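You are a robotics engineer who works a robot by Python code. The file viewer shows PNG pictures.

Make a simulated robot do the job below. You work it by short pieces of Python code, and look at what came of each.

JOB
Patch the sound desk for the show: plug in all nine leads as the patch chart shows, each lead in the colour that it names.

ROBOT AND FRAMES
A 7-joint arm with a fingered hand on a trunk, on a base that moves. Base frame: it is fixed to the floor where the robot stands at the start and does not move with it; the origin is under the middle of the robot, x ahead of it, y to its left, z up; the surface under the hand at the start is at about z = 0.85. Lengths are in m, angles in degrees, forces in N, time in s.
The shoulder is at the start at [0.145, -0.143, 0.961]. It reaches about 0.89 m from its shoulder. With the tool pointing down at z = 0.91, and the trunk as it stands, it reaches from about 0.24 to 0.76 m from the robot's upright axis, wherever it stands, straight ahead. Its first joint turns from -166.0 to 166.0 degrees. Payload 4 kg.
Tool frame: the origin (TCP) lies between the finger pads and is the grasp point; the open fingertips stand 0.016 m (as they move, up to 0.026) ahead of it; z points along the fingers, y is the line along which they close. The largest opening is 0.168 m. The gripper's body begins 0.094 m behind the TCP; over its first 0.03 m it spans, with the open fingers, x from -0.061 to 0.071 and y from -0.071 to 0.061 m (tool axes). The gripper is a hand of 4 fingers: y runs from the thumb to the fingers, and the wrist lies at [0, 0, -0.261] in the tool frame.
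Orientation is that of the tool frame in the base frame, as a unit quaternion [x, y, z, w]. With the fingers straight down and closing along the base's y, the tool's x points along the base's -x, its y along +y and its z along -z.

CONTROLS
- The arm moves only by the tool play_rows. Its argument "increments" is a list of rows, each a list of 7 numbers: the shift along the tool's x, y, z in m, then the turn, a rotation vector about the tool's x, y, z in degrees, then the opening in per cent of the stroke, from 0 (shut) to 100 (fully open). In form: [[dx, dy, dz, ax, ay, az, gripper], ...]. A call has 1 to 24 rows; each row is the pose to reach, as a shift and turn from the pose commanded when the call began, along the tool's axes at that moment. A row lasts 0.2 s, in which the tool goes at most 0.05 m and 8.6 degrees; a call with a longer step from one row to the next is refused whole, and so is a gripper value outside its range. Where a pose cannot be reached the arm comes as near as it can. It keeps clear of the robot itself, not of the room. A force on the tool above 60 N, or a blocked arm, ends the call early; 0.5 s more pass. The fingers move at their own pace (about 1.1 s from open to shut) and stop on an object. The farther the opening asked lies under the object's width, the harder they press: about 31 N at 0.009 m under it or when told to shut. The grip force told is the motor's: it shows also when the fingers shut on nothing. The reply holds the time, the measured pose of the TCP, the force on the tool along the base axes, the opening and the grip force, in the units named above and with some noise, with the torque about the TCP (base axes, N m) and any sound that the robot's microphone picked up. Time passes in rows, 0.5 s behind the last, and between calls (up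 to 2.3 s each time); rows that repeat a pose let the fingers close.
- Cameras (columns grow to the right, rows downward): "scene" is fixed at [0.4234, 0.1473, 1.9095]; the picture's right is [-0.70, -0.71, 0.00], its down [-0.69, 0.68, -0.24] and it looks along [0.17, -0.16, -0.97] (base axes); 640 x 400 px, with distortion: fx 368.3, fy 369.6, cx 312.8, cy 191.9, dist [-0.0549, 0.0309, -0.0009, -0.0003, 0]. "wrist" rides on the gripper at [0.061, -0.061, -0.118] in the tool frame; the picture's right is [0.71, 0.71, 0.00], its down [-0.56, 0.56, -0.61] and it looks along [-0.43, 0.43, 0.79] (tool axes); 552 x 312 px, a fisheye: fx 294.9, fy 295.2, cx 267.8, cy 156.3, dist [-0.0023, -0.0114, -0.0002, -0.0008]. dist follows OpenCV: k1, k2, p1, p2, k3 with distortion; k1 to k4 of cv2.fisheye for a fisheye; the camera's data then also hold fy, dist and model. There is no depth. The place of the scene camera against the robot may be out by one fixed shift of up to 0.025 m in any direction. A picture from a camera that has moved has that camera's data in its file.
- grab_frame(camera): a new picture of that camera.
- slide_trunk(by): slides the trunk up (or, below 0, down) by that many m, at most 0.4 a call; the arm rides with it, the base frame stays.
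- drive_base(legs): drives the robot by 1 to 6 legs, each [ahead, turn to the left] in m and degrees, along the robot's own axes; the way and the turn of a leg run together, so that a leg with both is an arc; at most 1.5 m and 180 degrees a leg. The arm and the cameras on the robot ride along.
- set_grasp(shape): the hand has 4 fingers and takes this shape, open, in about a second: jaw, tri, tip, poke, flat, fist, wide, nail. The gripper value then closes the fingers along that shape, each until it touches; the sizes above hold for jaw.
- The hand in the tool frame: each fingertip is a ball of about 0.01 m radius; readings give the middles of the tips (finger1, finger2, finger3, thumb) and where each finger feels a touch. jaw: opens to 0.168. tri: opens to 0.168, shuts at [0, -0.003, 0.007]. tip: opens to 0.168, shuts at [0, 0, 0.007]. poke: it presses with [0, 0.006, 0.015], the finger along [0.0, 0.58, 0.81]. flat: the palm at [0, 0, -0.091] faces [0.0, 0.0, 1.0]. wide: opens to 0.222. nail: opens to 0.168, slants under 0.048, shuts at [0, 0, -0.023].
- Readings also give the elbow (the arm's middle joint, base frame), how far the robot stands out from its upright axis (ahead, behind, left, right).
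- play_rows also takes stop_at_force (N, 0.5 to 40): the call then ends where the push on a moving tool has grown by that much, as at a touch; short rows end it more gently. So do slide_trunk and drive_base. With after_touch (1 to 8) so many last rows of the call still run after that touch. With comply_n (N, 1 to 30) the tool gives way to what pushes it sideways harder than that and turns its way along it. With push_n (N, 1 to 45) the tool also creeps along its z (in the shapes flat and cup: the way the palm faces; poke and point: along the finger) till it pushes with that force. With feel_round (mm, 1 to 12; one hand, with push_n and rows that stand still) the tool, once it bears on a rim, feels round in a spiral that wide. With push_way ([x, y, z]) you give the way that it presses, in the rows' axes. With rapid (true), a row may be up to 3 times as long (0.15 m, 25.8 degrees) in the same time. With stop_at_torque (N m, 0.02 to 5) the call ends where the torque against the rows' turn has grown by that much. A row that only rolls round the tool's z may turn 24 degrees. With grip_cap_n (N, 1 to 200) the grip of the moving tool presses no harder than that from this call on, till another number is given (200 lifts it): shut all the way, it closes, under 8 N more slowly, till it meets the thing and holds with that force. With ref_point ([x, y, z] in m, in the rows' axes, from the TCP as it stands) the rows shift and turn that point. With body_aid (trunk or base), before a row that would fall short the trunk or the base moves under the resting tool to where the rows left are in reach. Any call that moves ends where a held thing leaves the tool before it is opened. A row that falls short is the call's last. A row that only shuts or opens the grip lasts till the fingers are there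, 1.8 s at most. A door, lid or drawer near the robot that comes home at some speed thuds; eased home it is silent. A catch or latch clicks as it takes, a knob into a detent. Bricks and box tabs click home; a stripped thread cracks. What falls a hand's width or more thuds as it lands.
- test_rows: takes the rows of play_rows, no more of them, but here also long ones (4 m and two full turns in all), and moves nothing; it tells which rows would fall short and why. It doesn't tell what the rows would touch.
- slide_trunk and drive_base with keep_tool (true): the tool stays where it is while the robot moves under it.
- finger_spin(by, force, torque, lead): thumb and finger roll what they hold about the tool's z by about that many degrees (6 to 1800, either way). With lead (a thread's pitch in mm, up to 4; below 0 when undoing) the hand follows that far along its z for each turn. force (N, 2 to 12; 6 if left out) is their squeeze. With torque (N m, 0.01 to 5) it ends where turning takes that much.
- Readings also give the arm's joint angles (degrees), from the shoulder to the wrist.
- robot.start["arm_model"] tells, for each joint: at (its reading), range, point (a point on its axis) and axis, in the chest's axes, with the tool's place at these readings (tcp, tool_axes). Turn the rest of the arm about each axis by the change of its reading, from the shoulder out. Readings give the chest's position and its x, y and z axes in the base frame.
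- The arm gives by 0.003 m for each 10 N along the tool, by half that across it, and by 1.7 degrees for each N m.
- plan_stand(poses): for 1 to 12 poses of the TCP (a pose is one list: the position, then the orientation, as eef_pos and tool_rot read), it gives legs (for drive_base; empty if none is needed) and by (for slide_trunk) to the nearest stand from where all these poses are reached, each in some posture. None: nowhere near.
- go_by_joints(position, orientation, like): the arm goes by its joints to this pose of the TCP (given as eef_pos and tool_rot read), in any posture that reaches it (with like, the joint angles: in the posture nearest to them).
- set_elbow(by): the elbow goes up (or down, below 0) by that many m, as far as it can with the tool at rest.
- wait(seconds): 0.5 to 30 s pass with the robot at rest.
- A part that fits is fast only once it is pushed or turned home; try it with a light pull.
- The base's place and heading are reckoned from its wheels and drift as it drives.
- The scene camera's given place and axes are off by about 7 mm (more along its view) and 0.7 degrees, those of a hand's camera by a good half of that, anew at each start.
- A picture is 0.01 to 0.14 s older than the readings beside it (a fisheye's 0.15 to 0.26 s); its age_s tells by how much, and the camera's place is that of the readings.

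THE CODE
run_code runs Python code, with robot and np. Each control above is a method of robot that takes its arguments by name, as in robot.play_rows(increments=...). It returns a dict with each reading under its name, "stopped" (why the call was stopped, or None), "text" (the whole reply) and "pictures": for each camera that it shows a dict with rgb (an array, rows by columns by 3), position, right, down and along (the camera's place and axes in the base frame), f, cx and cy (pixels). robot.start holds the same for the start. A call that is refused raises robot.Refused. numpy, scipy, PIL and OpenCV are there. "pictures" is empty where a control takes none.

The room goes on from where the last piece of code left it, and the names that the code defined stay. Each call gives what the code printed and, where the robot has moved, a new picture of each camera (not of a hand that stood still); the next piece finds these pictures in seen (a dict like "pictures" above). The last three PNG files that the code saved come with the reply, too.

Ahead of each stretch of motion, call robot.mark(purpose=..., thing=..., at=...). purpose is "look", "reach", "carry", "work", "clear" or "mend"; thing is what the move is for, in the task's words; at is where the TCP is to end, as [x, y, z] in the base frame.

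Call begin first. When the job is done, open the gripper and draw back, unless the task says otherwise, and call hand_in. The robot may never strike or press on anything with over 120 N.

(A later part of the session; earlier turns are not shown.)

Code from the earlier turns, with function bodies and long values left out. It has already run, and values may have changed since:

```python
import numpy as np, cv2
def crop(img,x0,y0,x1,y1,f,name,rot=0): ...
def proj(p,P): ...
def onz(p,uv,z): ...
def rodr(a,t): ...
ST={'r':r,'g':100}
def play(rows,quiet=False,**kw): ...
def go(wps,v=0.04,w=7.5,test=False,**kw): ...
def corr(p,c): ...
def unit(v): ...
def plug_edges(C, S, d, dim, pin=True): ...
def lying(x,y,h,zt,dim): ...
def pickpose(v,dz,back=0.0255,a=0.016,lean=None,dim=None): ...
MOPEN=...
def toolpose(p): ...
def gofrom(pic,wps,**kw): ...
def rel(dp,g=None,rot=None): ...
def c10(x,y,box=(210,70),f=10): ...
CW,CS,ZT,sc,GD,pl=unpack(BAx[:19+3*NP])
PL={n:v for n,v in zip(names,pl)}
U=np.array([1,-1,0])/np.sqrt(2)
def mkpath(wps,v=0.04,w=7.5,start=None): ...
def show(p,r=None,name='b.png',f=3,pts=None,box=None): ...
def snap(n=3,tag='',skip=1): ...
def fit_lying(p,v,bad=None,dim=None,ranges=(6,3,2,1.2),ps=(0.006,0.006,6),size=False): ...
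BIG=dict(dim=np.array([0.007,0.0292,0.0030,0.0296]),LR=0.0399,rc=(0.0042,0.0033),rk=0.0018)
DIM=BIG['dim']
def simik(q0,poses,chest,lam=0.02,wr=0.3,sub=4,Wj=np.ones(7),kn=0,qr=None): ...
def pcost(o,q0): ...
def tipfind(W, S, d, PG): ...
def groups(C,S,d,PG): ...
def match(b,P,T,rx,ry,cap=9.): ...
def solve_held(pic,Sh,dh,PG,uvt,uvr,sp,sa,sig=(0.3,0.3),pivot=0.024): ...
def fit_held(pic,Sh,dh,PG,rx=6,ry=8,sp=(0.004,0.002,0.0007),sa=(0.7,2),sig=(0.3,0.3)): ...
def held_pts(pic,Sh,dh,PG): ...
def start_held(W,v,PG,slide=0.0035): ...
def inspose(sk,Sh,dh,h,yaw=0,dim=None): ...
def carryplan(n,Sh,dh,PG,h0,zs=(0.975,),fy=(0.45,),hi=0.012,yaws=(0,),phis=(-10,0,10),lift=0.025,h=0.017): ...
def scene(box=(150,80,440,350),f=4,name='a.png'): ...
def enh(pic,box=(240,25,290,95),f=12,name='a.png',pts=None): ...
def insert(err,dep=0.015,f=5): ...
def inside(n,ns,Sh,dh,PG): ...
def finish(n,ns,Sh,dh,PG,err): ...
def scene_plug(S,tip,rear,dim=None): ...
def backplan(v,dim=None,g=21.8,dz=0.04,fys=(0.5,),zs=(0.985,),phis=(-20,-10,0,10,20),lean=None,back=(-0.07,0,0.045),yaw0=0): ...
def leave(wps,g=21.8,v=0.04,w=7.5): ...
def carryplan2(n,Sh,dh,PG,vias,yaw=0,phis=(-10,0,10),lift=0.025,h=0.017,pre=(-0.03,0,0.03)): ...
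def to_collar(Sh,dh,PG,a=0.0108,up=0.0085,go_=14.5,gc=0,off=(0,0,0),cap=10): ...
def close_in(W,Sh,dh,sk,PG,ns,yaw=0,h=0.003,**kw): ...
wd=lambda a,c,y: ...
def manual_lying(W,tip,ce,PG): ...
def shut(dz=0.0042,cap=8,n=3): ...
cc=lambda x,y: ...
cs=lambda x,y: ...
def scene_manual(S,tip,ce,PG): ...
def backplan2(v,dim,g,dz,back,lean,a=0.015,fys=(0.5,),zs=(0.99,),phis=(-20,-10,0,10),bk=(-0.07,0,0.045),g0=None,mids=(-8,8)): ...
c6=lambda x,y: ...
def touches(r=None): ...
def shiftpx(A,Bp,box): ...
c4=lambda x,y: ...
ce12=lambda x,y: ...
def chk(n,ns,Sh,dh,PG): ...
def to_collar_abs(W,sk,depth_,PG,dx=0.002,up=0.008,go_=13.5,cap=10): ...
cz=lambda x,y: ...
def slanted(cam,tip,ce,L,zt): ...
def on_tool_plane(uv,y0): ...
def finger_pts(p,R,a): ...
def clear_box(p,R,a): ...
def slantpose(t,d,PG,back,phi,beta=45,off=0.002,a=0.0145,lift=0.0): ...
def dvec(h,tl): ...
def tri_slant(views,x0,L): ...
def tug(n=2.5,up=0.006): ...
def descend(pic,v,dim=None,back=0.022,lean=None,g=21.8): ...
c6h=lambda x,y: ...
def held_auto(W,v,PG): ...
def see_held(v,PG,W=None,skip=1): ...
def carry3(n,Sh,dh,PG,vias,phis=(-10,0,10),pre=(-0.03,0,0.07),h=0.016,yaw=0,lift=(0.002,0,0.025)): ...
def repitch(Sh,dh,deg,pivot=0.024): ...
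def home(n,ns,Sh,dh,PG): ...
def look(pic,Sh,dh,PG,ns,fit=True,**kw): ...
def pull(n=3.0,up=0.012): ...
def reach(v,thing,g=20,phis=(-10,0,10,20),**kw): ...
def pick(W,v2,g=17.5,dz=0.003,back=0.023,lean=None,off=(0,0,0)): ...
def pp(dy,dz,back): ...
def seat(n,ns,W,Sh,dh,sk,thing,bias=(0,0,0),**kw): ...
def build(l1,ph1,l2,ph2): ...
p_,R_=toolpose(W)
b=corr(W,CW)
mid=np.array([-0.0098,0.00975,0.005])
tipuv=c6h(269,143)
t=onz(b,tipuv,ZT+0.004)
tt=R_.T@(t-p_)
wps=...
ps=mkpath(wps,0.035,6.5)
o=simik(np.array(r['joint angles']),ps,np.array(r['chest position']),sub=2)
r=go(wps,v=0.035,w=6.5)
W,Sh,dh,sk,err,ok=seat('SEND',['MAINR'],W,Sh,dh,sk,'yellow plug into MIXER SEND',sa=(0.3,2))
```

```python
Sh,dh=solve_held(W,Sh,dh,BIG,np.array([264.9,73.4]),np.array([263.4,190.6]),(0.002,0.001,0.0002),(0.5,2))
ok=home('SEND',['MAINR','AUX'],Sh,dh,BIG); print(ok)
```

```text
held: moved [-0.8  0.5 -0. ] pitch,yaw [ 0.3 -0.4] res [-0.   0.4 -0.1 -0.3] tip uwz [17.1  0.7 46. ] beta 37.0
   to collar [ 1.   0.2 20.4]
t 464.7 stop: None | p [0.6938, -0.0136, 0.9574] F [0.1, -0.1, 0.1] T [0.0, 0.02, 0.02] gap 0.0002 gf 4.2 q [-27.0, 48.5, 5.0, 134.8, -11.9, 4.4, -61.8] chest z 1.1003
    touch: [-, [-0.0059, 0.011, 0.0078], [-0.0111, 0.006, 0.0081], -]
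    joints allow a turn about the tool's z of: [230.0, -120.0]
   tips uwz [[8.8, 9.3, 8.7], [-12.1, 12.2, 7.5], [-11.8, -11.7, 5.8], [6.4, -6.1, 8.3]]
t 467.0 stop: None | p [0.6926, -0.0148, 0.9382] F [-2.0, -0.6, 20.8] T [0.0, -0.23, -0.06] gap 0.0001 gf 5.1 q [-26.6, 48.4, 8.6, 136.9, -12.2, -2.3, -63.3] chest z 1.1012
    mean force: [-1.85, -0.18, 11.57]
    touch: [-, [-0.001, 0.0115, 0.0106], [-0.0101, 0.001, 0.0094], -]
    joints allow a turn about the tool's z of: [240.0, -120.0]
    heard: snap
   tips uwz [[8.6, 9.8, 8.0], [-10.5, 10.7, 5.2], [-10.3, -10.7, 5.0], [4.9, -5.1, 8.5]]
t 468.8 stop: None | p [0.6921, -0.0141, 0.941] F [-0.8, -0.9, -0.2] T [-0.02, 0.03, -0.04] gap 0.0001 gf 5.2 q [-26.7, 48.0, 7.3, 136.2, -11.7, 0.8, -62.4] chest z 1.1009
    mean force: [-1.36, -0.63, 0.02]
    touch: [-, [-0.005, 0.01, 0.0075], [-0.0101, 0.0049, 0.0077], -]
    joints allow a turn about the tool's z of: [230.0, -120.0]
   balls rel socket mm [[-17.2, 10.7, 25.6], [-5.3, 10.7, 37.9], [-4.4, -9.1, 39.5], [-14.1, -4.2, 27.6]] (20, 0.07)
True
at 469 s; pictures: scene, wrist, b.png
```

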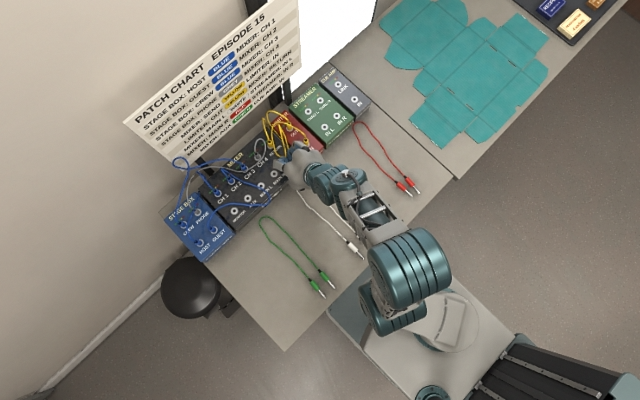

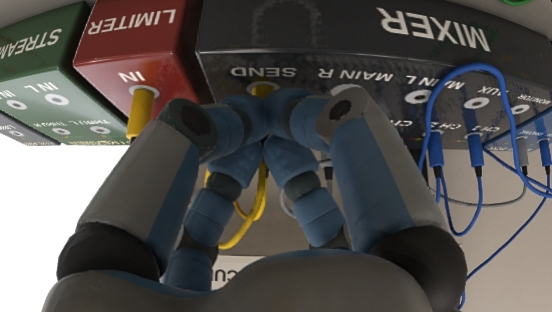

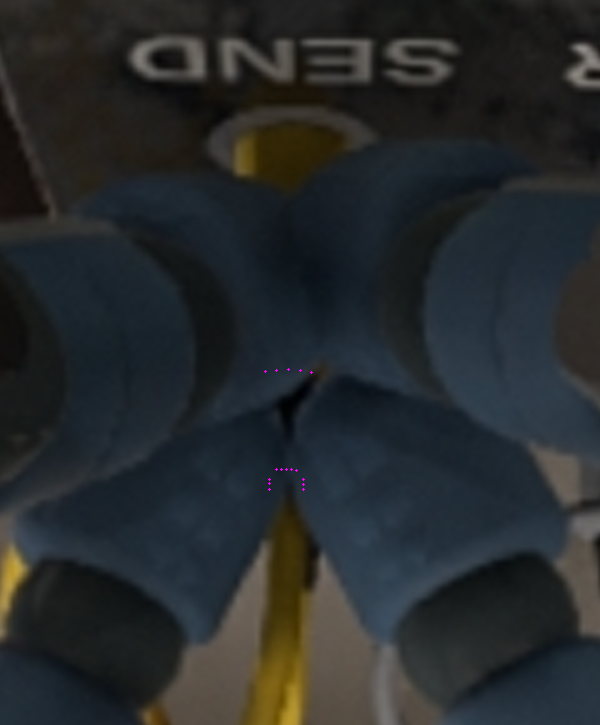

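```python
S=scene(); crop(S['rgb'],385,160,435,210,16,'b.png')
```

```text
at 469 s; pictures: a.png, b.png
```

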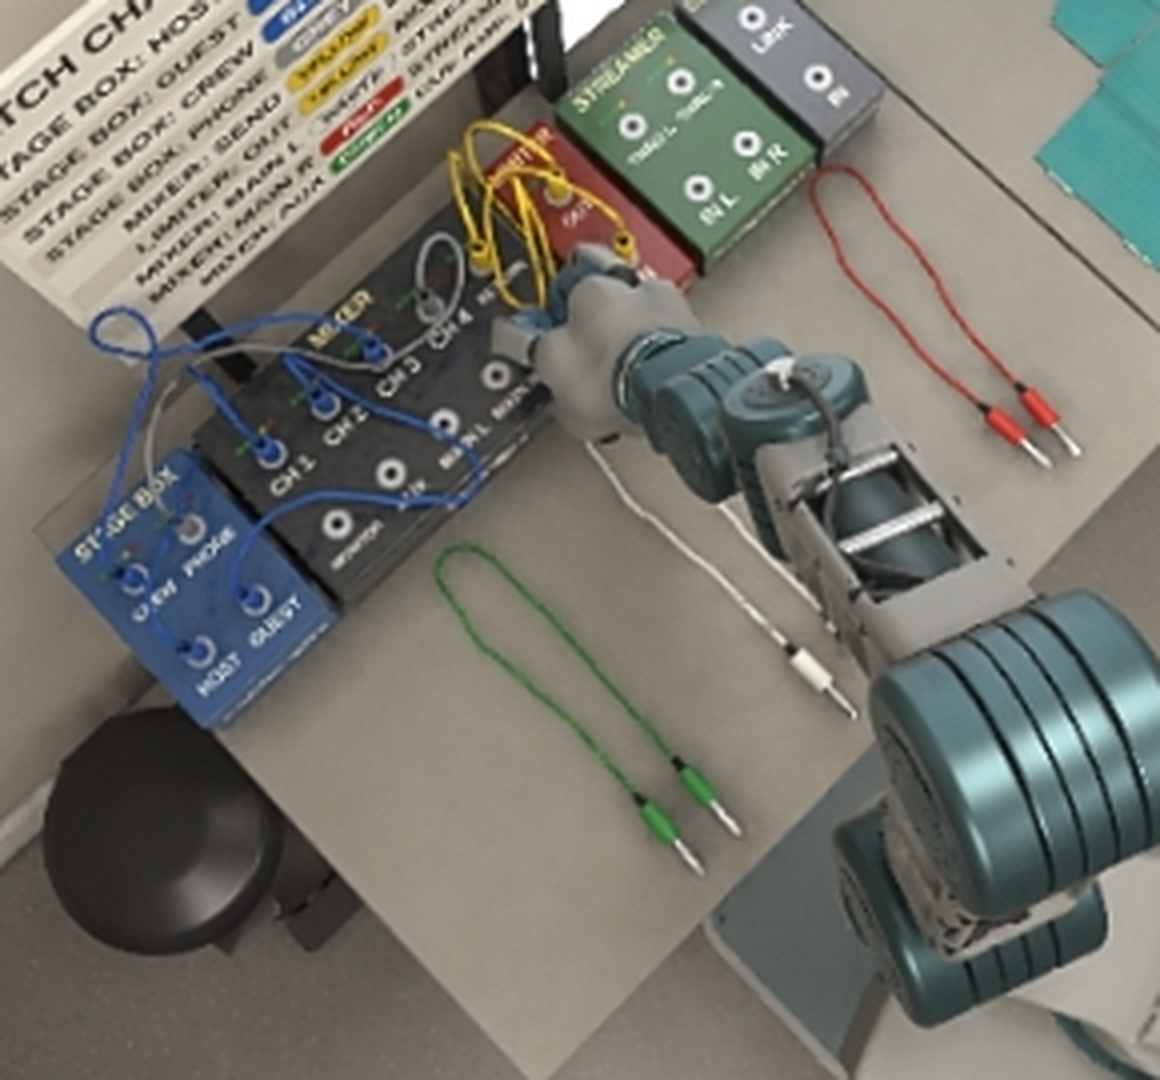

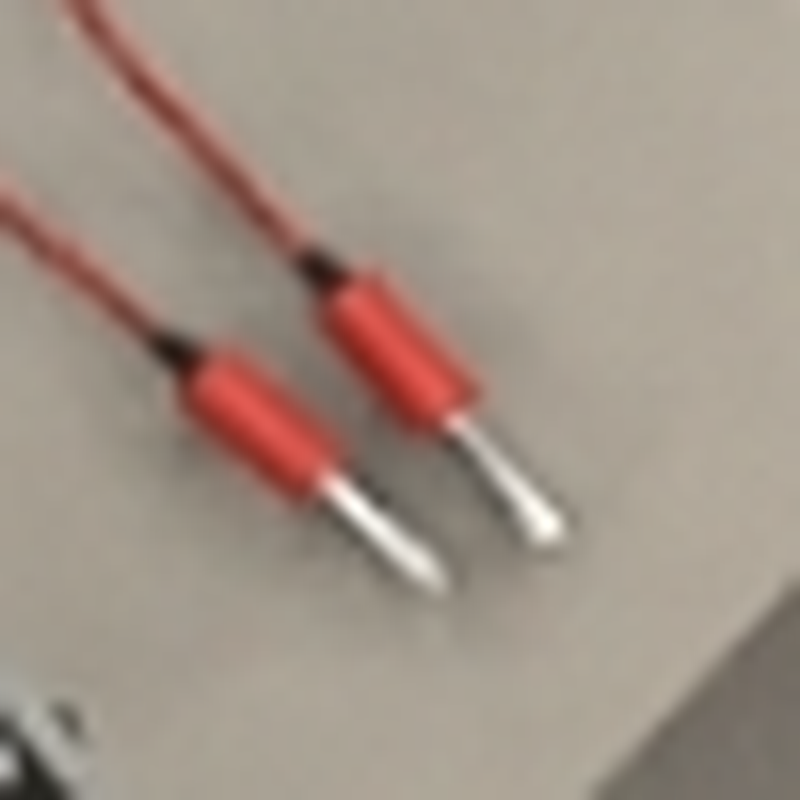

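```python
cb=lambda x,y:c10(x,y,(385,160),16)
vR1=scene_manual(S,cb(446,594),cb(155,335),BIG); vR2=scene_manual(S,cb(557,545),cb(302,252),BIG)
for v_ in (vR1,vR2):
    S_,d_=lying(*v_,ZT,DIM); print((S_-d_*0.023).round(4))
print(PL)
wps,o=backplan2(vR2,DIM,18,0.04,0.022,45,g0=18,zs=(0.985,),phis=(-20,-10,0,10,20),mids=(8,-8))
print(o.round(0))
```

```text
scene manual [ 0.416  -0.2086  1.8798] len 0.0702
   scene manual [ 0.4077 -0.234  -6.0466] len 0.0703
[ 0.439  -0.2078  0.8566]
[ 0.4306 -0.2364  0.8566]
{'G1': array([ 0.3931,  0.1687, -2.2689]), 'G2': array([ 0.3926,  0.1323, -1.991 ]), 'B3': array([0.3914, 0.0884, 3.5233]), 'B4': array([0.395 , 0.0528, 3.351 ]), 'W1': array([ 0.3934,  0.019 , -0.7366]), 'W2': array([ 0.3935, -0.0174, -0.2085]), 'Y3': array([ 0.3925,  0.2518, -3.2085]), 'Y4': array([ 0.3913,  0.2151, -4.3836]), 'B5': array([ 0.4042, -0.1364,  2.6784]), 'B6': array([ 0.4067, -0.1723,  3.1771]), 'R1': array([ 0.4116, -0.2083, -7.8652]), 'R2': array([ 0.4071, -0.2441, -7.5946]), 'B1': array([ 0.3912,  0.3231, -7.0651]), 'B2': array([ 0.3868,  0.2875, -4.1342])}
   cost 372 (0.985, 0.5, 0, 8) rows 16 end [   9.   18.   41.  101.   59.   73. -118.    0.] max|q5| 59.0 min q4 101.0 max q6 73.0 err 0.1
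   cost 372 (0.985, 0.5, -10, 8) rows 16 end [   6.   22.   42.   99.   61.   73. -121.    0.] max|q5| 61.0 min q4 99.0 max q6 73.0 err 0.1
   cost 379 (0.985, 0.5, -10, -8) rows 16 end [   5.   23.   43.   98.   62.   73. -122.    0.] max|q5| 62.0 min q4 98.0 max q6 73.0 err 0.1
[[ -27.   48.    7.  137.  -12.    1.  -63.    0.]
 [ -26.   51.    1.  141.  -14.    2.  -64.    0.]
 [ -29.   61.   -9.  146.  -20.    7.  -68.    0.]
 [ -31.   68.  -12.  146.  -22.   14.  -70.    0.]
 [ -31.   67.  -12.  142.  -19.   25.  -69.    0.]
 [ -30.   66.  -11.  137.  -16.   34.  -68.    0.]
 [ -28.   64.   -8.  132.  -12.   43.  -70.    0.]
 [ -26.   62.   -5.  127.   -8.   51.  -72.    0.]
 [ -24.   59.   -1.  122.   -2.   58.  -76.    0.]
 [ -21.   55.    4.  117.    7.   64.  -82.    0.]
 [ -18.   50.    8.  113.   17.   69.  -89.    0.]
 [ -14.   44.   14.  110.   29.   72.  -97.    0.]
 [  -8.   37.   21.  108.   39.   73. -105.    0.]
 [  -2.   30.   28.  106.   47.   73. -110.    0.]
 [   5.   22.   37.  103.   55.   73. -116.    0.]
 [   9.   18.   41.  101.   59.   73. -118.    0.]]
at 469 s; pictures: none, as the robot has not moved
```

```python
W,v2=reach(vR2,'red lead, first plug',g=17,phis=(0,-10))
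v1,sd,q=fit_lying(W,vR1+(v2-vR2)*[1,1,0],MOPEN,DIM,ranges=(9,5,2.5,1.2)); print(v1,q)
b=corr(W,CW)
show(b,None,'b.png',f=4,box=(150,30,390,260),pts=np.concatenate([proj(b,plug_edges(b['position'],*lying(*v_[:3],ZT,DIM),DIM)[0]) for v_ in (v1,v2)]))
```

```text
cost 372 (0.985, 0.5, 0, 8) rows 16 end [   9.   18.   41.  101.   59.   73. -118.    0.] max|q5| 59.0 min q4 101.0 max q6 73.0 err 0.1
   cost 372 (0.985, 0.5, -10, 8) rows 16 end [   6.   22.   42.   99.   61.   73. -121.    0.] max|q5| 61.0 min q4 99.0 max q6 73.0 err 0.1
t 473.4 stop: None | p [0.4263, -0.2363, 0.9147] F [-0.2, -0.7, 0.2] T [0.0, -0.01, 0.0] gap 0.03 gf 0.1 q [8.1, 18.9, 41.4, 100.1, 59.6, 72.9, -118.9] chest z 1.101
    joints allow a turn about the tool's z of: [320.0, -80.0]
   plug [ 0.4076 -0.2349 -5.6159] was [ 0.4077 -0.234  -6.0466] (33, 0.27)
[ 0.4188 -0.2116  0.1101] (3, 0.05)
at 473 s; pictures: scene, wrist, b.png
```

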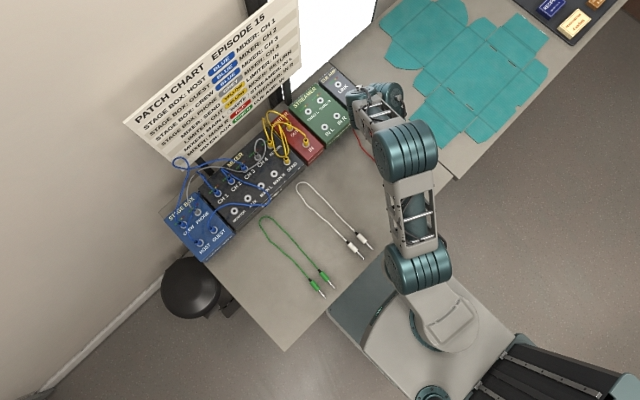

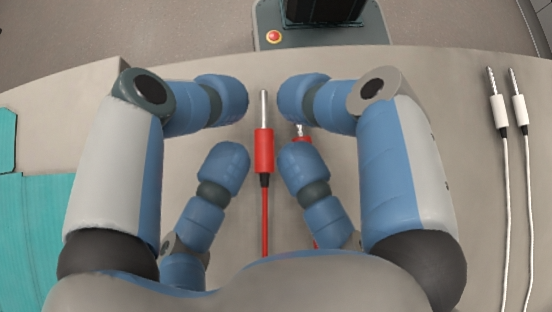

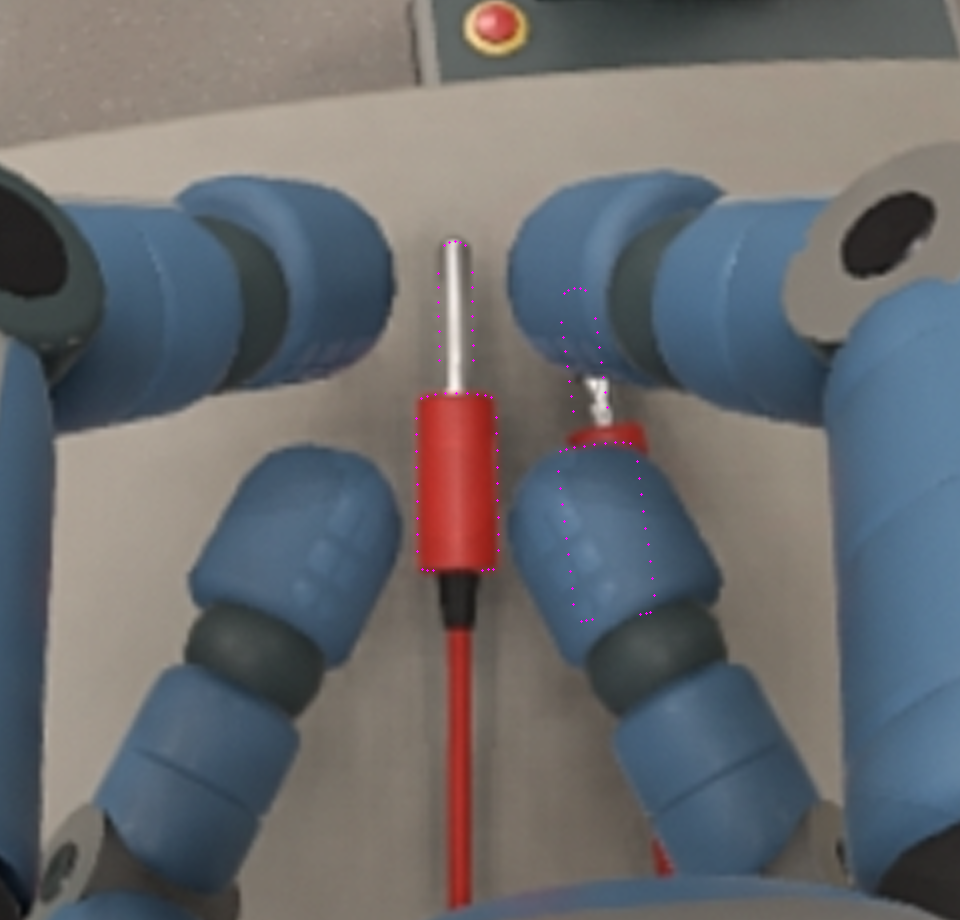

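```python
touches()
side=rodr([0,0,1],np.radians(v2[2]))@np.array([0,-1.,0])
p1,R=pickpose(v2,0.016,0.021,0.017,None,None); p2,_=pickpose(v2,0.0075,0.021,0.017,None,None)
r=gofrom(W,[(p1+side*0.0026,R,17,0.005),(p2+side*0.0026,R,17,0.003)],stop_at_force=2.5); touches()
if not r['stopped']:
    r=play([rel(side*s) for s in (0.003,0.0065,0.010,0.013)],stop_at_force=4); touches()
    W=snap(2,'slid'); b=corr(W,CW); show(b,None,'b.png',f=4,box=(150,30,390,260),pts=proj(b,plug_edges(b['position'],*lying(*(v2+np.r_[side[:2]*0.0115,0]),ZT,DIM),DIM)[0]))
```

```text
tips uwz [[17.6, 16.5, 7.3], [-17.3, 17.3, 5.9], [-17.0, -17.4, 6.3], [16.6, -16.2, 6.1]] ball h [72.3 48.9 48.7 72.4] a_eff 17.3 
   touch offsets []
t 475.5 stop: None | p [0.421, -0.2394, 0.8823] F [-0.6, 0.6, 0.9] T [0.02, 0.02, 0.0] gap 0.03 gf 0.1 q [5.6, 23.6, 45.4, 100.3, 52.5, 69.0, -112.6] chest z 1.101
    joints allow a turn about the tool's z of: [320.0, -90.0]
   tips uwz [[17.6, 16.5, 7.3], [-17.3, 17.3, 5.9], [-17.0, -17.4, 6.3], [16.6, -16.2, 6.1]] ball h [40.  16.3 16.3 40.2] a_eff 17.3 
   touch offsets []
t 476.8 stop: None | p [0.4202, -0.2505, 0.8832] F [-1.1, 0.0, 0.2] T [0.0, -0.02, -0.01] gap 0.03 gf 0.0 q [8.0, 21.7, 46.1, 98.9, 54.0, 69.0, -114.5] chest z 1.101
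    touch: [-, [-0.0089, 0.0208, 0.0098], -, -]
    joints allow a turn about the tool's z of: [320.0, -80.0]
   tips uwz [[17.6, 16.5, 7.3], [-17.3, 17.3, 5.9], [-17.0, -17.4, 6.3], [16.6, -16.2, 6.1]] ball h [40.9 17.2 17.2 41.1] a_eff 17.3 
   touch offsets [(1, [-1.0, -8.8, -5.4], 'theta', 31)]
at 477 s; pictures: scene, wrist, b.png
```

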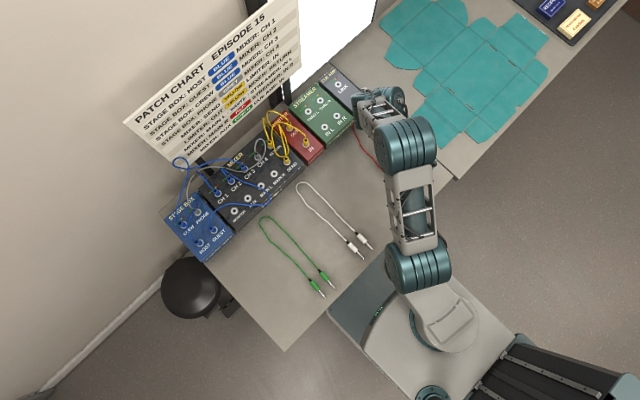

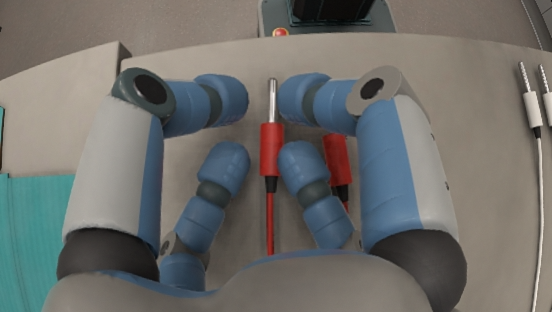

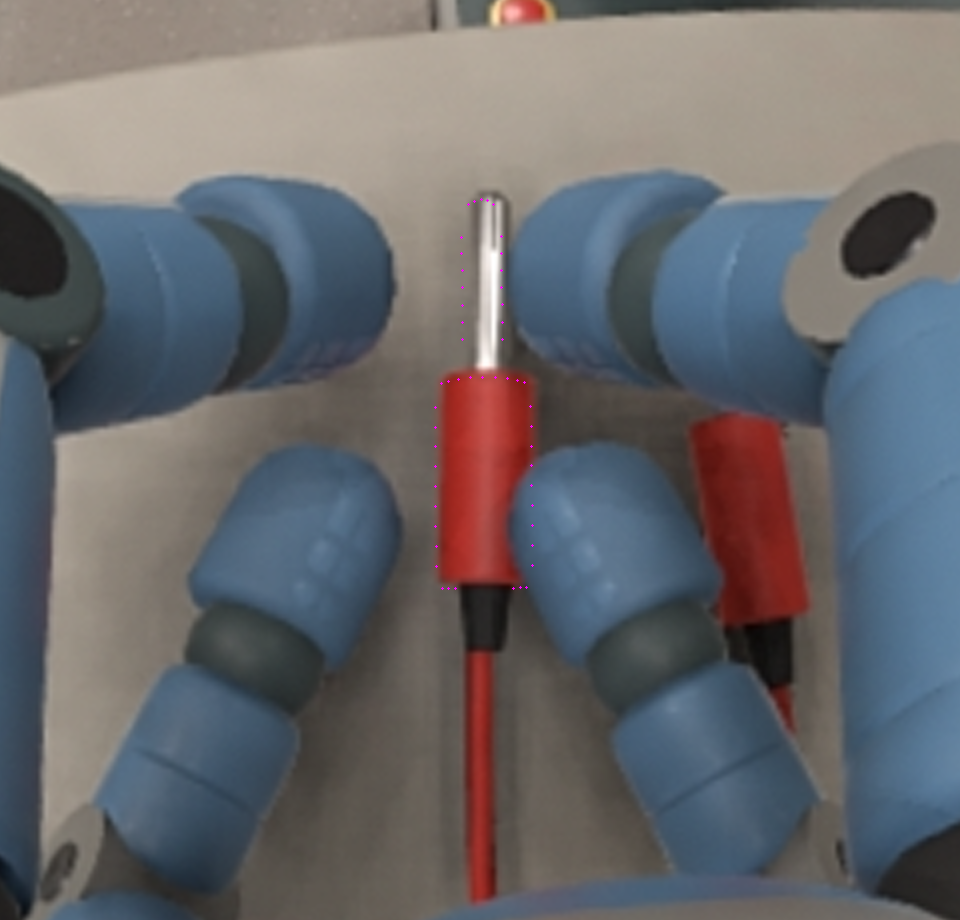

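```python
v3,sd,q=fit_lying(W,v2+np.r_[side[:2]*0.011,-1],MOPEN,DIM,ranges=(5,2.5,1.2)); print(v3,q)
p1,R=pickpose(v3,0.0065,0.023,0.015,None,None); p2,_=pickpose(v3,0.0,0.023,0.015,None,None)
print((p1-toolpose(W)[0])*1000)
r=gofrom(W,[(p1,R,17,0.003),(p2,R,17,0.003)],stop_at_force=2.5); touches(); r=shut(dz=0.003); touches()
W,Sh,dh=see_held(v3,BIG,skip=1)
```

```text
[ 0.4056 -0.2454 -6.5067] (26, 0.19)
[ 3.5006  4.0074 -1.9174]
t 478.7 stop: stopped in row 6: the force on the tool changed by as much as was asked; the commanded pose now lies on the row's line, as far along as the tool got | p [0.4248, -0.2467, 0.8773] F [0.7, -0.1, 0.7] T [0.01, 0.04, 0.01] gap 0.0294 gf 0.0 q [7.4, 22.1, 47.2, 98.2, 52.8, 69.2, -112.8] chest z 1.101
    touch: [-, [-0.0059, 0.0237, 0.0164], [-0.0241, 0.0058, 0.0186], -]
    joints allow a turn about the tool's z of: [320.0, -90.0]
    stopped in row 6: the force on the tool changed by as much as was asked; the commanded pose now lies on the row's line, as far along as the tool got
   tips uwz [[17.6, 16.5, 7.3], [-16.4, 15.7, 6.2], [-16.4, -17.1, 6.8], [16.6, -16.2, 6.1]] ball h [34.9 11.7 11.4 35.2] a_eff 16.4 
   touch offsets [(1, [-4.3, -2.7, -10.4], 'theta', 64), (2, [-4.5, 4.6, -11.7], 'theta', 61)]
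t 480.0 stop: None | p [0.4239, -0.2481, 0.8756] F [-0.7, 0.1, 5.0] T [-0.04, 0.01, 0.01] gap 0.0095 gf 0.0 q [7.3, 22.2, 47.5, 98.1, 52.5, 69.1, -112.5] chest z 1.101
    mean force: [-0.37, 0.07, 3.41]
    touch: [-, [-0.0057, 0.0184, 0.013], [-0.0194, 0.0063, 0.0134], -]
    joints allow a turn about the tool's z of: [320.0, -90.0]
t 481.2 stop: None | p [0.4246, -0.2467, 0.8744] F [0.0, -0.1, 0.3] T [0.04, 0.02, 0.02] gap 0.009 gf 8.3 q [7.2, 22.3, 47.6, 98.1, 52.3, 69.0, -112.4] chest z 1.101
    mean force: [0.08, -0.07, 0.75]
    touch: [-, [-0.006, 0.015, 0.0075], [-0.0145, 0.006, 0.0076], -]
   tips uwz [[6.7, 6.9, 6.7], [-13.4, 12.5, 4.8], [-14.4, -13.2, 5.8], [6.9, -6.6, 6.4]]
   tips uwz [[6.7, 6.9, 6.7], [-13.4, 12.5, 4.8], [-14.4, -13.2, 5.8], [6.9, -6.6, 6.4]] ball h [24.8 11.9 10.6 25.2] a_eff 12.9 
   touch offsets [(1, [-1.5, -6.0, -2.9], 'theta', 25), (2, [-0.4, 7.3, -1.4], 'theta', 11)]
   slide 0.0
   tip px [264.3  63.6] [ 1. -1.] 0.65 rear px [264.1 183.5] [1.2 0.4] 0.7
   held: moved [-0.1  0.6 -0.8] pitch,yaw [ 0.7 -0. ] res [-0.   0.7 -0.  -0.6] tip uwz [23.1  0.5 46.4] beta 45.8
at 482 s; pictures: scene, wrist, a.png
```

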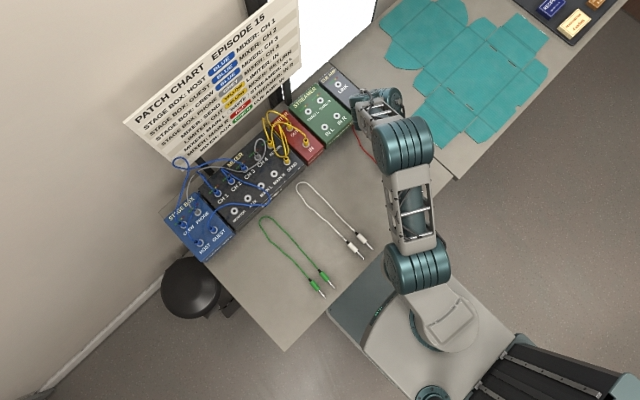

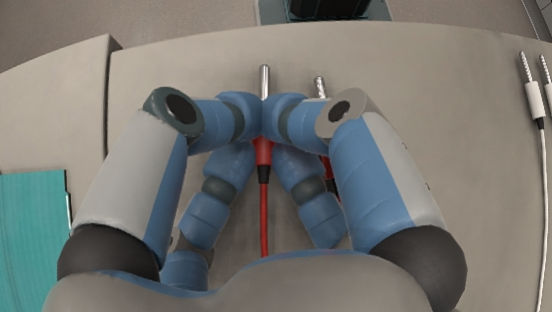

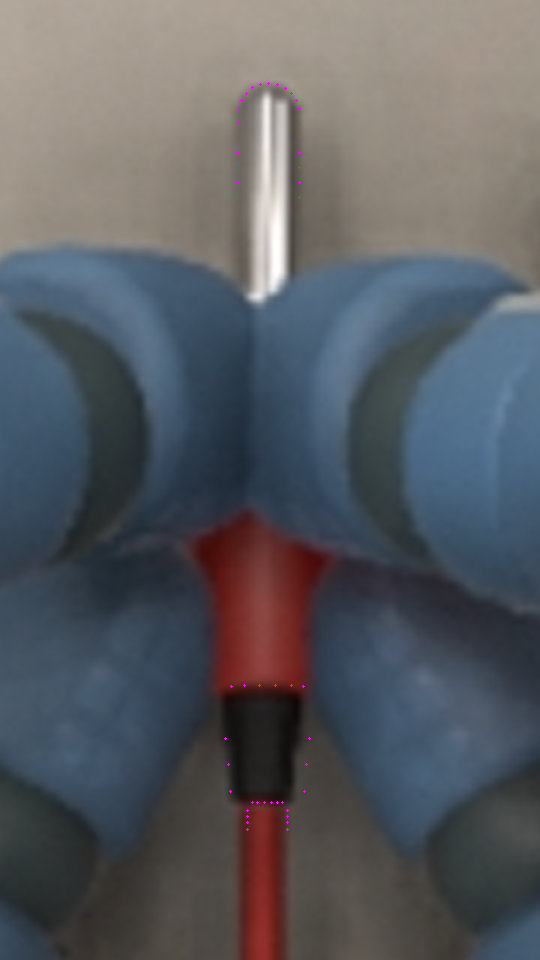

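```python
Sh,dh=solve_held(W,Sh,dh,BIG,c6h(268,84),c6h(263,801),(0.002,0.002,0.0003),(0.3,2))
wps=carryplan('INR',Sh,dh,BIG,v3[2],zs=(0.985,),hi=0.03,phis=(-20,-10,0,10))
r=ST['r']; ps=mkpath(wps,0.035,6.5); o=simik(np.array(r['joint angles']),ps,np.array(r['chest position']),sub=2); print(o.round(0))
print(np.array([p+R@(Sh+dh*0.0296) for p,R,g in ps]).round(3))
```

```text
held: moved [ 0.1 -0.3 -0. ] pitch,yaw [0.  0.3] res [-0.   0.1  0.  -0. ] tip uwz [23.2  0.4 46.5] beta 45.8
   cost 266 (0.985, 0.45, -10, 0) rows 19 end [ -2.  58.  15. 127. -36.   6. -86.   0.] max|q5| 56.0 min q4 98.0 max q6 71.0 err 0.0
   cost 270 (0.985, 0.45, -20, 0) rows 20 end [  2.  52.  13. 130. -35.   4. -86.   0.] max|q5| 56.0 min q4 98.0 max q6 71.0 err 0.0
[[   8.   22.   47.   98.   53.   70. -113.    0.]
 [   9.   20.   45.   98.   56.   71. -116.    0.]
 [   7.   22.   41.  101.   54.   70. -115.    0.]
 [   3.   28.   34.  104.   49.   68. -112.    0.]
 [  -0.   32.   27.  106.   44.   66. -109.    0.]
 [  -3.   35.   22.  107.   39.   65. -106.    0.]
 [  -5.   38.   17.  107.   34.   64. -103.    0.]
 [  -7.   41.   14.  108.   28.   61.  -98.    0.]
 [  -9.   44.   10.  111.   21.   57.  -94.    0.]
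 [  -9.   47.    7.  112.   11.   54.  -89.    0.]
 [  -8.   50.    5.  114.    1.   50.  -85.    0.]
 [  -7.   52.    4.  117.   -7.   46.  -82.    0.]
 [  -6.   54.    3.  119.  -15.   40.  -80.    0.]
 [  -5.   56.    3.  121.  -22.   35.  -80.    0.]
 [  -3.   58.    4.  123.  -28.   28.  -80.    0.]
 [  -2.   59.    6.  126.  -34.   21.  -82.    0.]
 [  -2.   59.    8.  126.  -35.   16.  -83.    0.]
 [  -2.   58.   13.  127.  -36.    9.  -85.    0.]
 [  -2.   58.   15.  127.  -36.    6.  -86.    0.]]
[[ 0.376 -0.241  0.864]
 [ 0.377 -0.241  0.876]
 [ 0.38  -0.242  0.886]
 [ 0.391 -0.242  0.896]
 [ 0.41  -0.242  0.908]
 [ 0.433 -0.241  0.919]
 [ 0.458 -0.24   0.93 ]
 [ 0.484 -0.239  0.938]
 [ 0.507 -0.238  0.941]
 [ 0.529 -0.235  0.942]
 [ 0.552 -0.232  0.943]
 [ 0.574 -0.229  0.944]
 [ 0.597 -0.226  0.945]
 [ 0.619 -0.223  0.946]
 [ 0.641 -0.22   0.948]
 [ 0.663 -0.217  0.949]
 [ 0.681 -0.216  0.943]
 [ 0.699 -0.215  0.928]
 [ 0.706 -0.215  0.921]]
at 482 s; pictures: none, as the robot has not moved
```

```python
robot.mark(purpose='carry',thing='red lead, first plug to STREAMER IN R',at=[float(x) for x in wps[-1][0]])
r=go(wps,v=0.035,w=6.5); touches()
W=snap(1,'over')
Sh,dh,sk,err=look(W,Sh,dh,BIG,['INR','INL','CUEIN'])
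```

```text
t 487.2 stop: None | p [0.6882, -0.2174, 0.9706] F [0.2, 0.1, -0.5] T [-0.02, 0.0, 0.0] gap 0.0089 gf 7.8 q [-2.1, 57.7, 14.9, 127.1, -36.0, 6.0, -86.0] chest z 1.1008
    touch: [-, [-0.0065, 0.0145, 0.0069], [-0.0153, 0.0065, 0.008], -]
    joints allow a turn about the tool's z of: [250.0, -80.0]
   tips uwz [[6.7, 6.9, 6.7], [-13.4, 12.5, 4.8], [-13.1, -13.9, 5.5], [6.9, -6.6, 6.4]] ball h [111.5 127.1 126.7 111.7] a_eff 13.2 
   touch offsets [(1, [2.5, -6.9, -0.3], 'theta', 3), (2, [3.5, 7.7, -0.2], 'theta', 1)]
   tip px [263.6  62.8] [-0.6 -0.8] 0.89 rear px [262.6 181.9] [-0.8 -1.2] 0.63
   held: moved [ 0.6 -0.4  0. ] pitch,yaw [-0.   0.1] res [ 0.  -0.2  0.1  0.3] tip uwz [23.6  0.1 47. ] beta 45.7
   grid [ 0.5 -0.6  0.4] sd [0.15 0.05 0.08] [0.01 0.   0.01] (72, 0.06) | tip-socket mm [-3.1 -3.4 16.2] axis [-0.004  0.004 -1.   ]
at 488 s; pictures: scene, wrist, b.png
```

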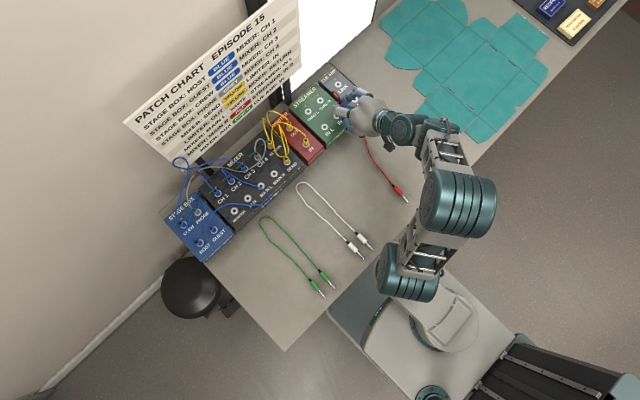

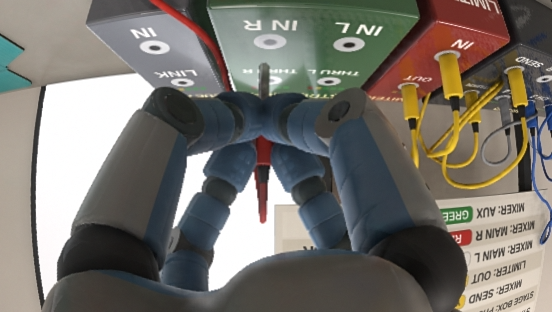

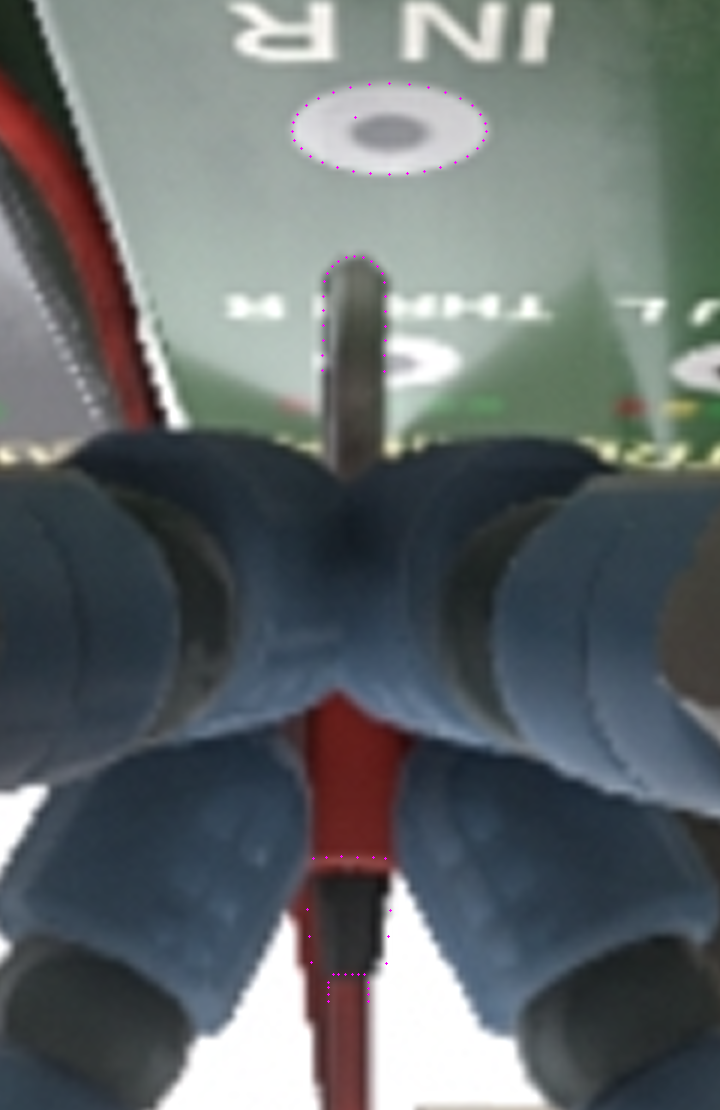

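```python
W,Sh,dh,sk,err,ok=seat('INR',['INL','CUEIN'],W,Sh,dh,sk,'red plug into STREAMER IN R',sa=(0.1,2)); print(ok)
```

```text
t 490.0 stop: None | p [0.6911, -0.214, 0.9567] F [0.1, 0.0, -0.1] T [-0.02, -0.03, 0.02] gap 0.0089 gf 8.4 q [-2.6, 57.4, 17.0, 127.9, -35.4, 2.8, -87.5] chest z 1.1008
    touch: [-, [-0.0055, 0.0146, 0.0076], [-0.0153, 0.006, 0.0079], -]
    joints allow a turn about the tool's z of: [260.0, -80.0]
   tip px [263.7  62.7] [0. 0.] 0.92 rear px [262.4 182. ] [-0.2  0. ] 0.65
   held: moved [-0.  -0.1 -0. ] pitch,yaw [0.  0.1] res [ 0.  0.  0. -0.] tip uwz [23.6  0.1 47. ] beta 45.7
   grid [ 1.2 -1.   1. ] sd [0.15 0.05 0.07] [ 0.05  0.   -0.06] (70, 0.08) | tip-socket mm [ 0.1 -0.7  3.5] axis [ 0.004 -0.    -1.   ]
t 494.3 stop: stopped in row 5: the force on the tool changed by as much as was asked; the commanded pose now lies on the row's line, as far along as the tool got | p [0.6895, -0.2127, 0.9406] F [-1.5, -0.5, 0.5] T [0.01, 0.0, -0.06] gap 0.009 gf 8.3 q [-2.5, 57.2, 19.8, 128.5, -35.3, 0.0, -89.3] chest z 1.1008
    touch: [-, [-0.0059, 0.0151, 0.0076], [-0.0148, 0.0064, 0.0076], -]
    joints allow a turn about the tool's z of: [260.0, -80.0]
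    stopped in row 5: the force on the tool changed by as much as was asked; the commanded pose now lies on the row's line, as far along as the tool got
   tip-socket [  0.6  -0.3 -13. ] (23, 0.13) collar shift px [0. 0.] 0.6
   to collar [ 4.5 -0.6 14.9]
t 498.7 stop: None | p [0.6957, -0.214, 0.9562] F [-1.0, 0.5, 0.2] T [-0.01, 0.03, -0.03] gap 0.0053 gf 4.6 q [-2.7, 56.7, 17.6, 127.3, -34.9, 2.5, -86.9] chest z 1.1008
    joints allow a turn about the tool's z of: [260.0, -80.0]
   tips uwz [[7.6, 8.1, 7.9], [-12.0, 11.3, 7.6], [-12.1, -12.8, 6.6], [8.6, -7.9, 6.8]]
t 501.3 stop: None | p [0.6945, -0.2146, 0.9351] F [-3.5, 2.0, 19.5] T [0.01, -0.19, 0.02] gap 0.004 gf 4.6 q [-1.9, 56.9, 22.1, 128.5, -36.6, -2.5, -90.9] chest z 1.1003
    mean force: [-2.56, 0.54, 11.89]
    touch: [-, [-0.0006, 0.0106, 0.0095], [-0.01, 0.0015, 0.008], -]
    joints allow a turn about the tool's z of: [260.0, -80.0]
    heard: snap
   tips uwz [[7.1, 7.6, 7.1], [-11.4, 11.2, 5.8], [-10.7, -10.7, 4.7], [6.6, -6.6, 7.3]]
t 502.8 stop: None | p [0.6935, -0.2127, 0.9401] F [-1.4, -0.1, 0.0] T [0.01, 0.09, 0.03] gap 0.0033 gf 5.6 q [-2.1, 56.5, 20.4, 128.1, -35.5, -0.2, -89.0] chest z 1.0997
    mean force: [-1.91, -0.46, 0.18]
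    touch: [-, [-0.0048, 0.0088, 0.0087], [-0.0091, 0.004, 0.0068], -]
    joints allow a turn about the tool's z of: [260.0, -80.0]
   balls rel socket mm [[-13.7, 7.9, 24.5], [-2.2, 10.4, 37.6], [-3.1, -10.4, 39.1], [-13.2, -6.3, 24.8]] (24, 0.07)
True
at 503 s; pictures: scene, wrist, c.png, a.png, b.png
```

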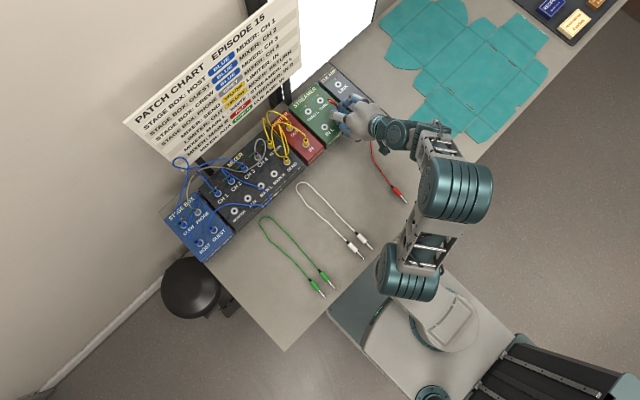

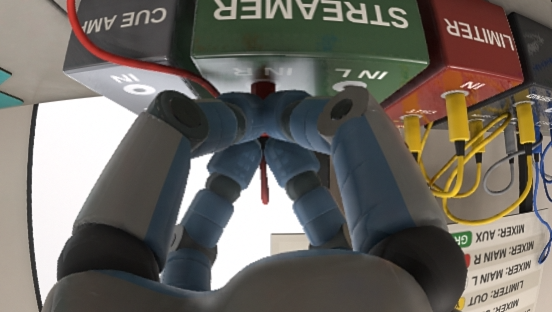

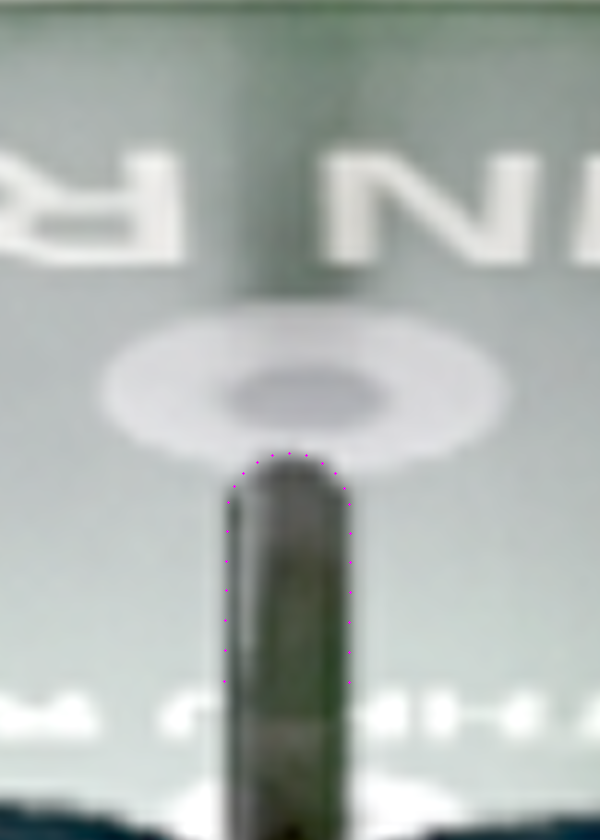

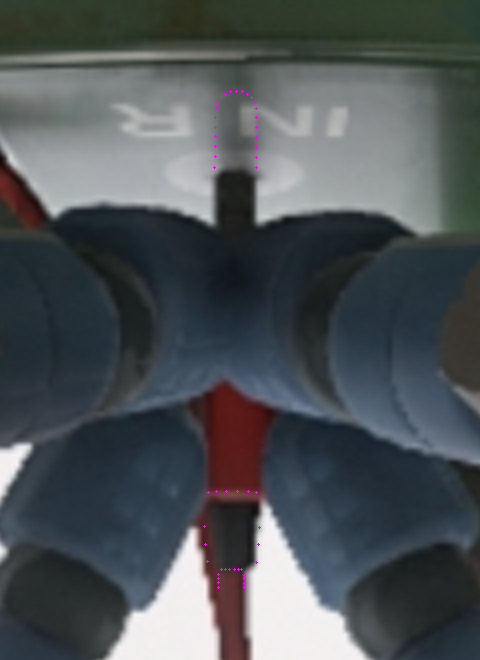

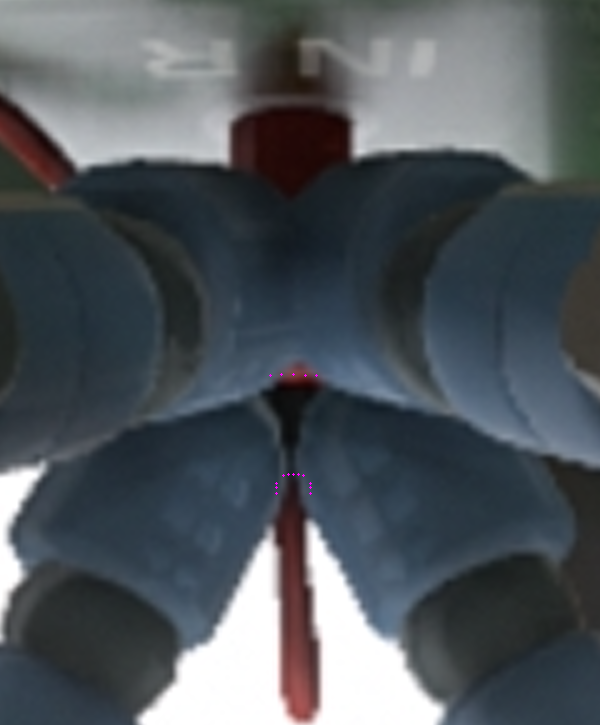

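```python
S=scene(); crop(S['rgb'],372,168,422,218,16,'b.png')
```

```text
at 503 s; pictures: a.png, b.png
```

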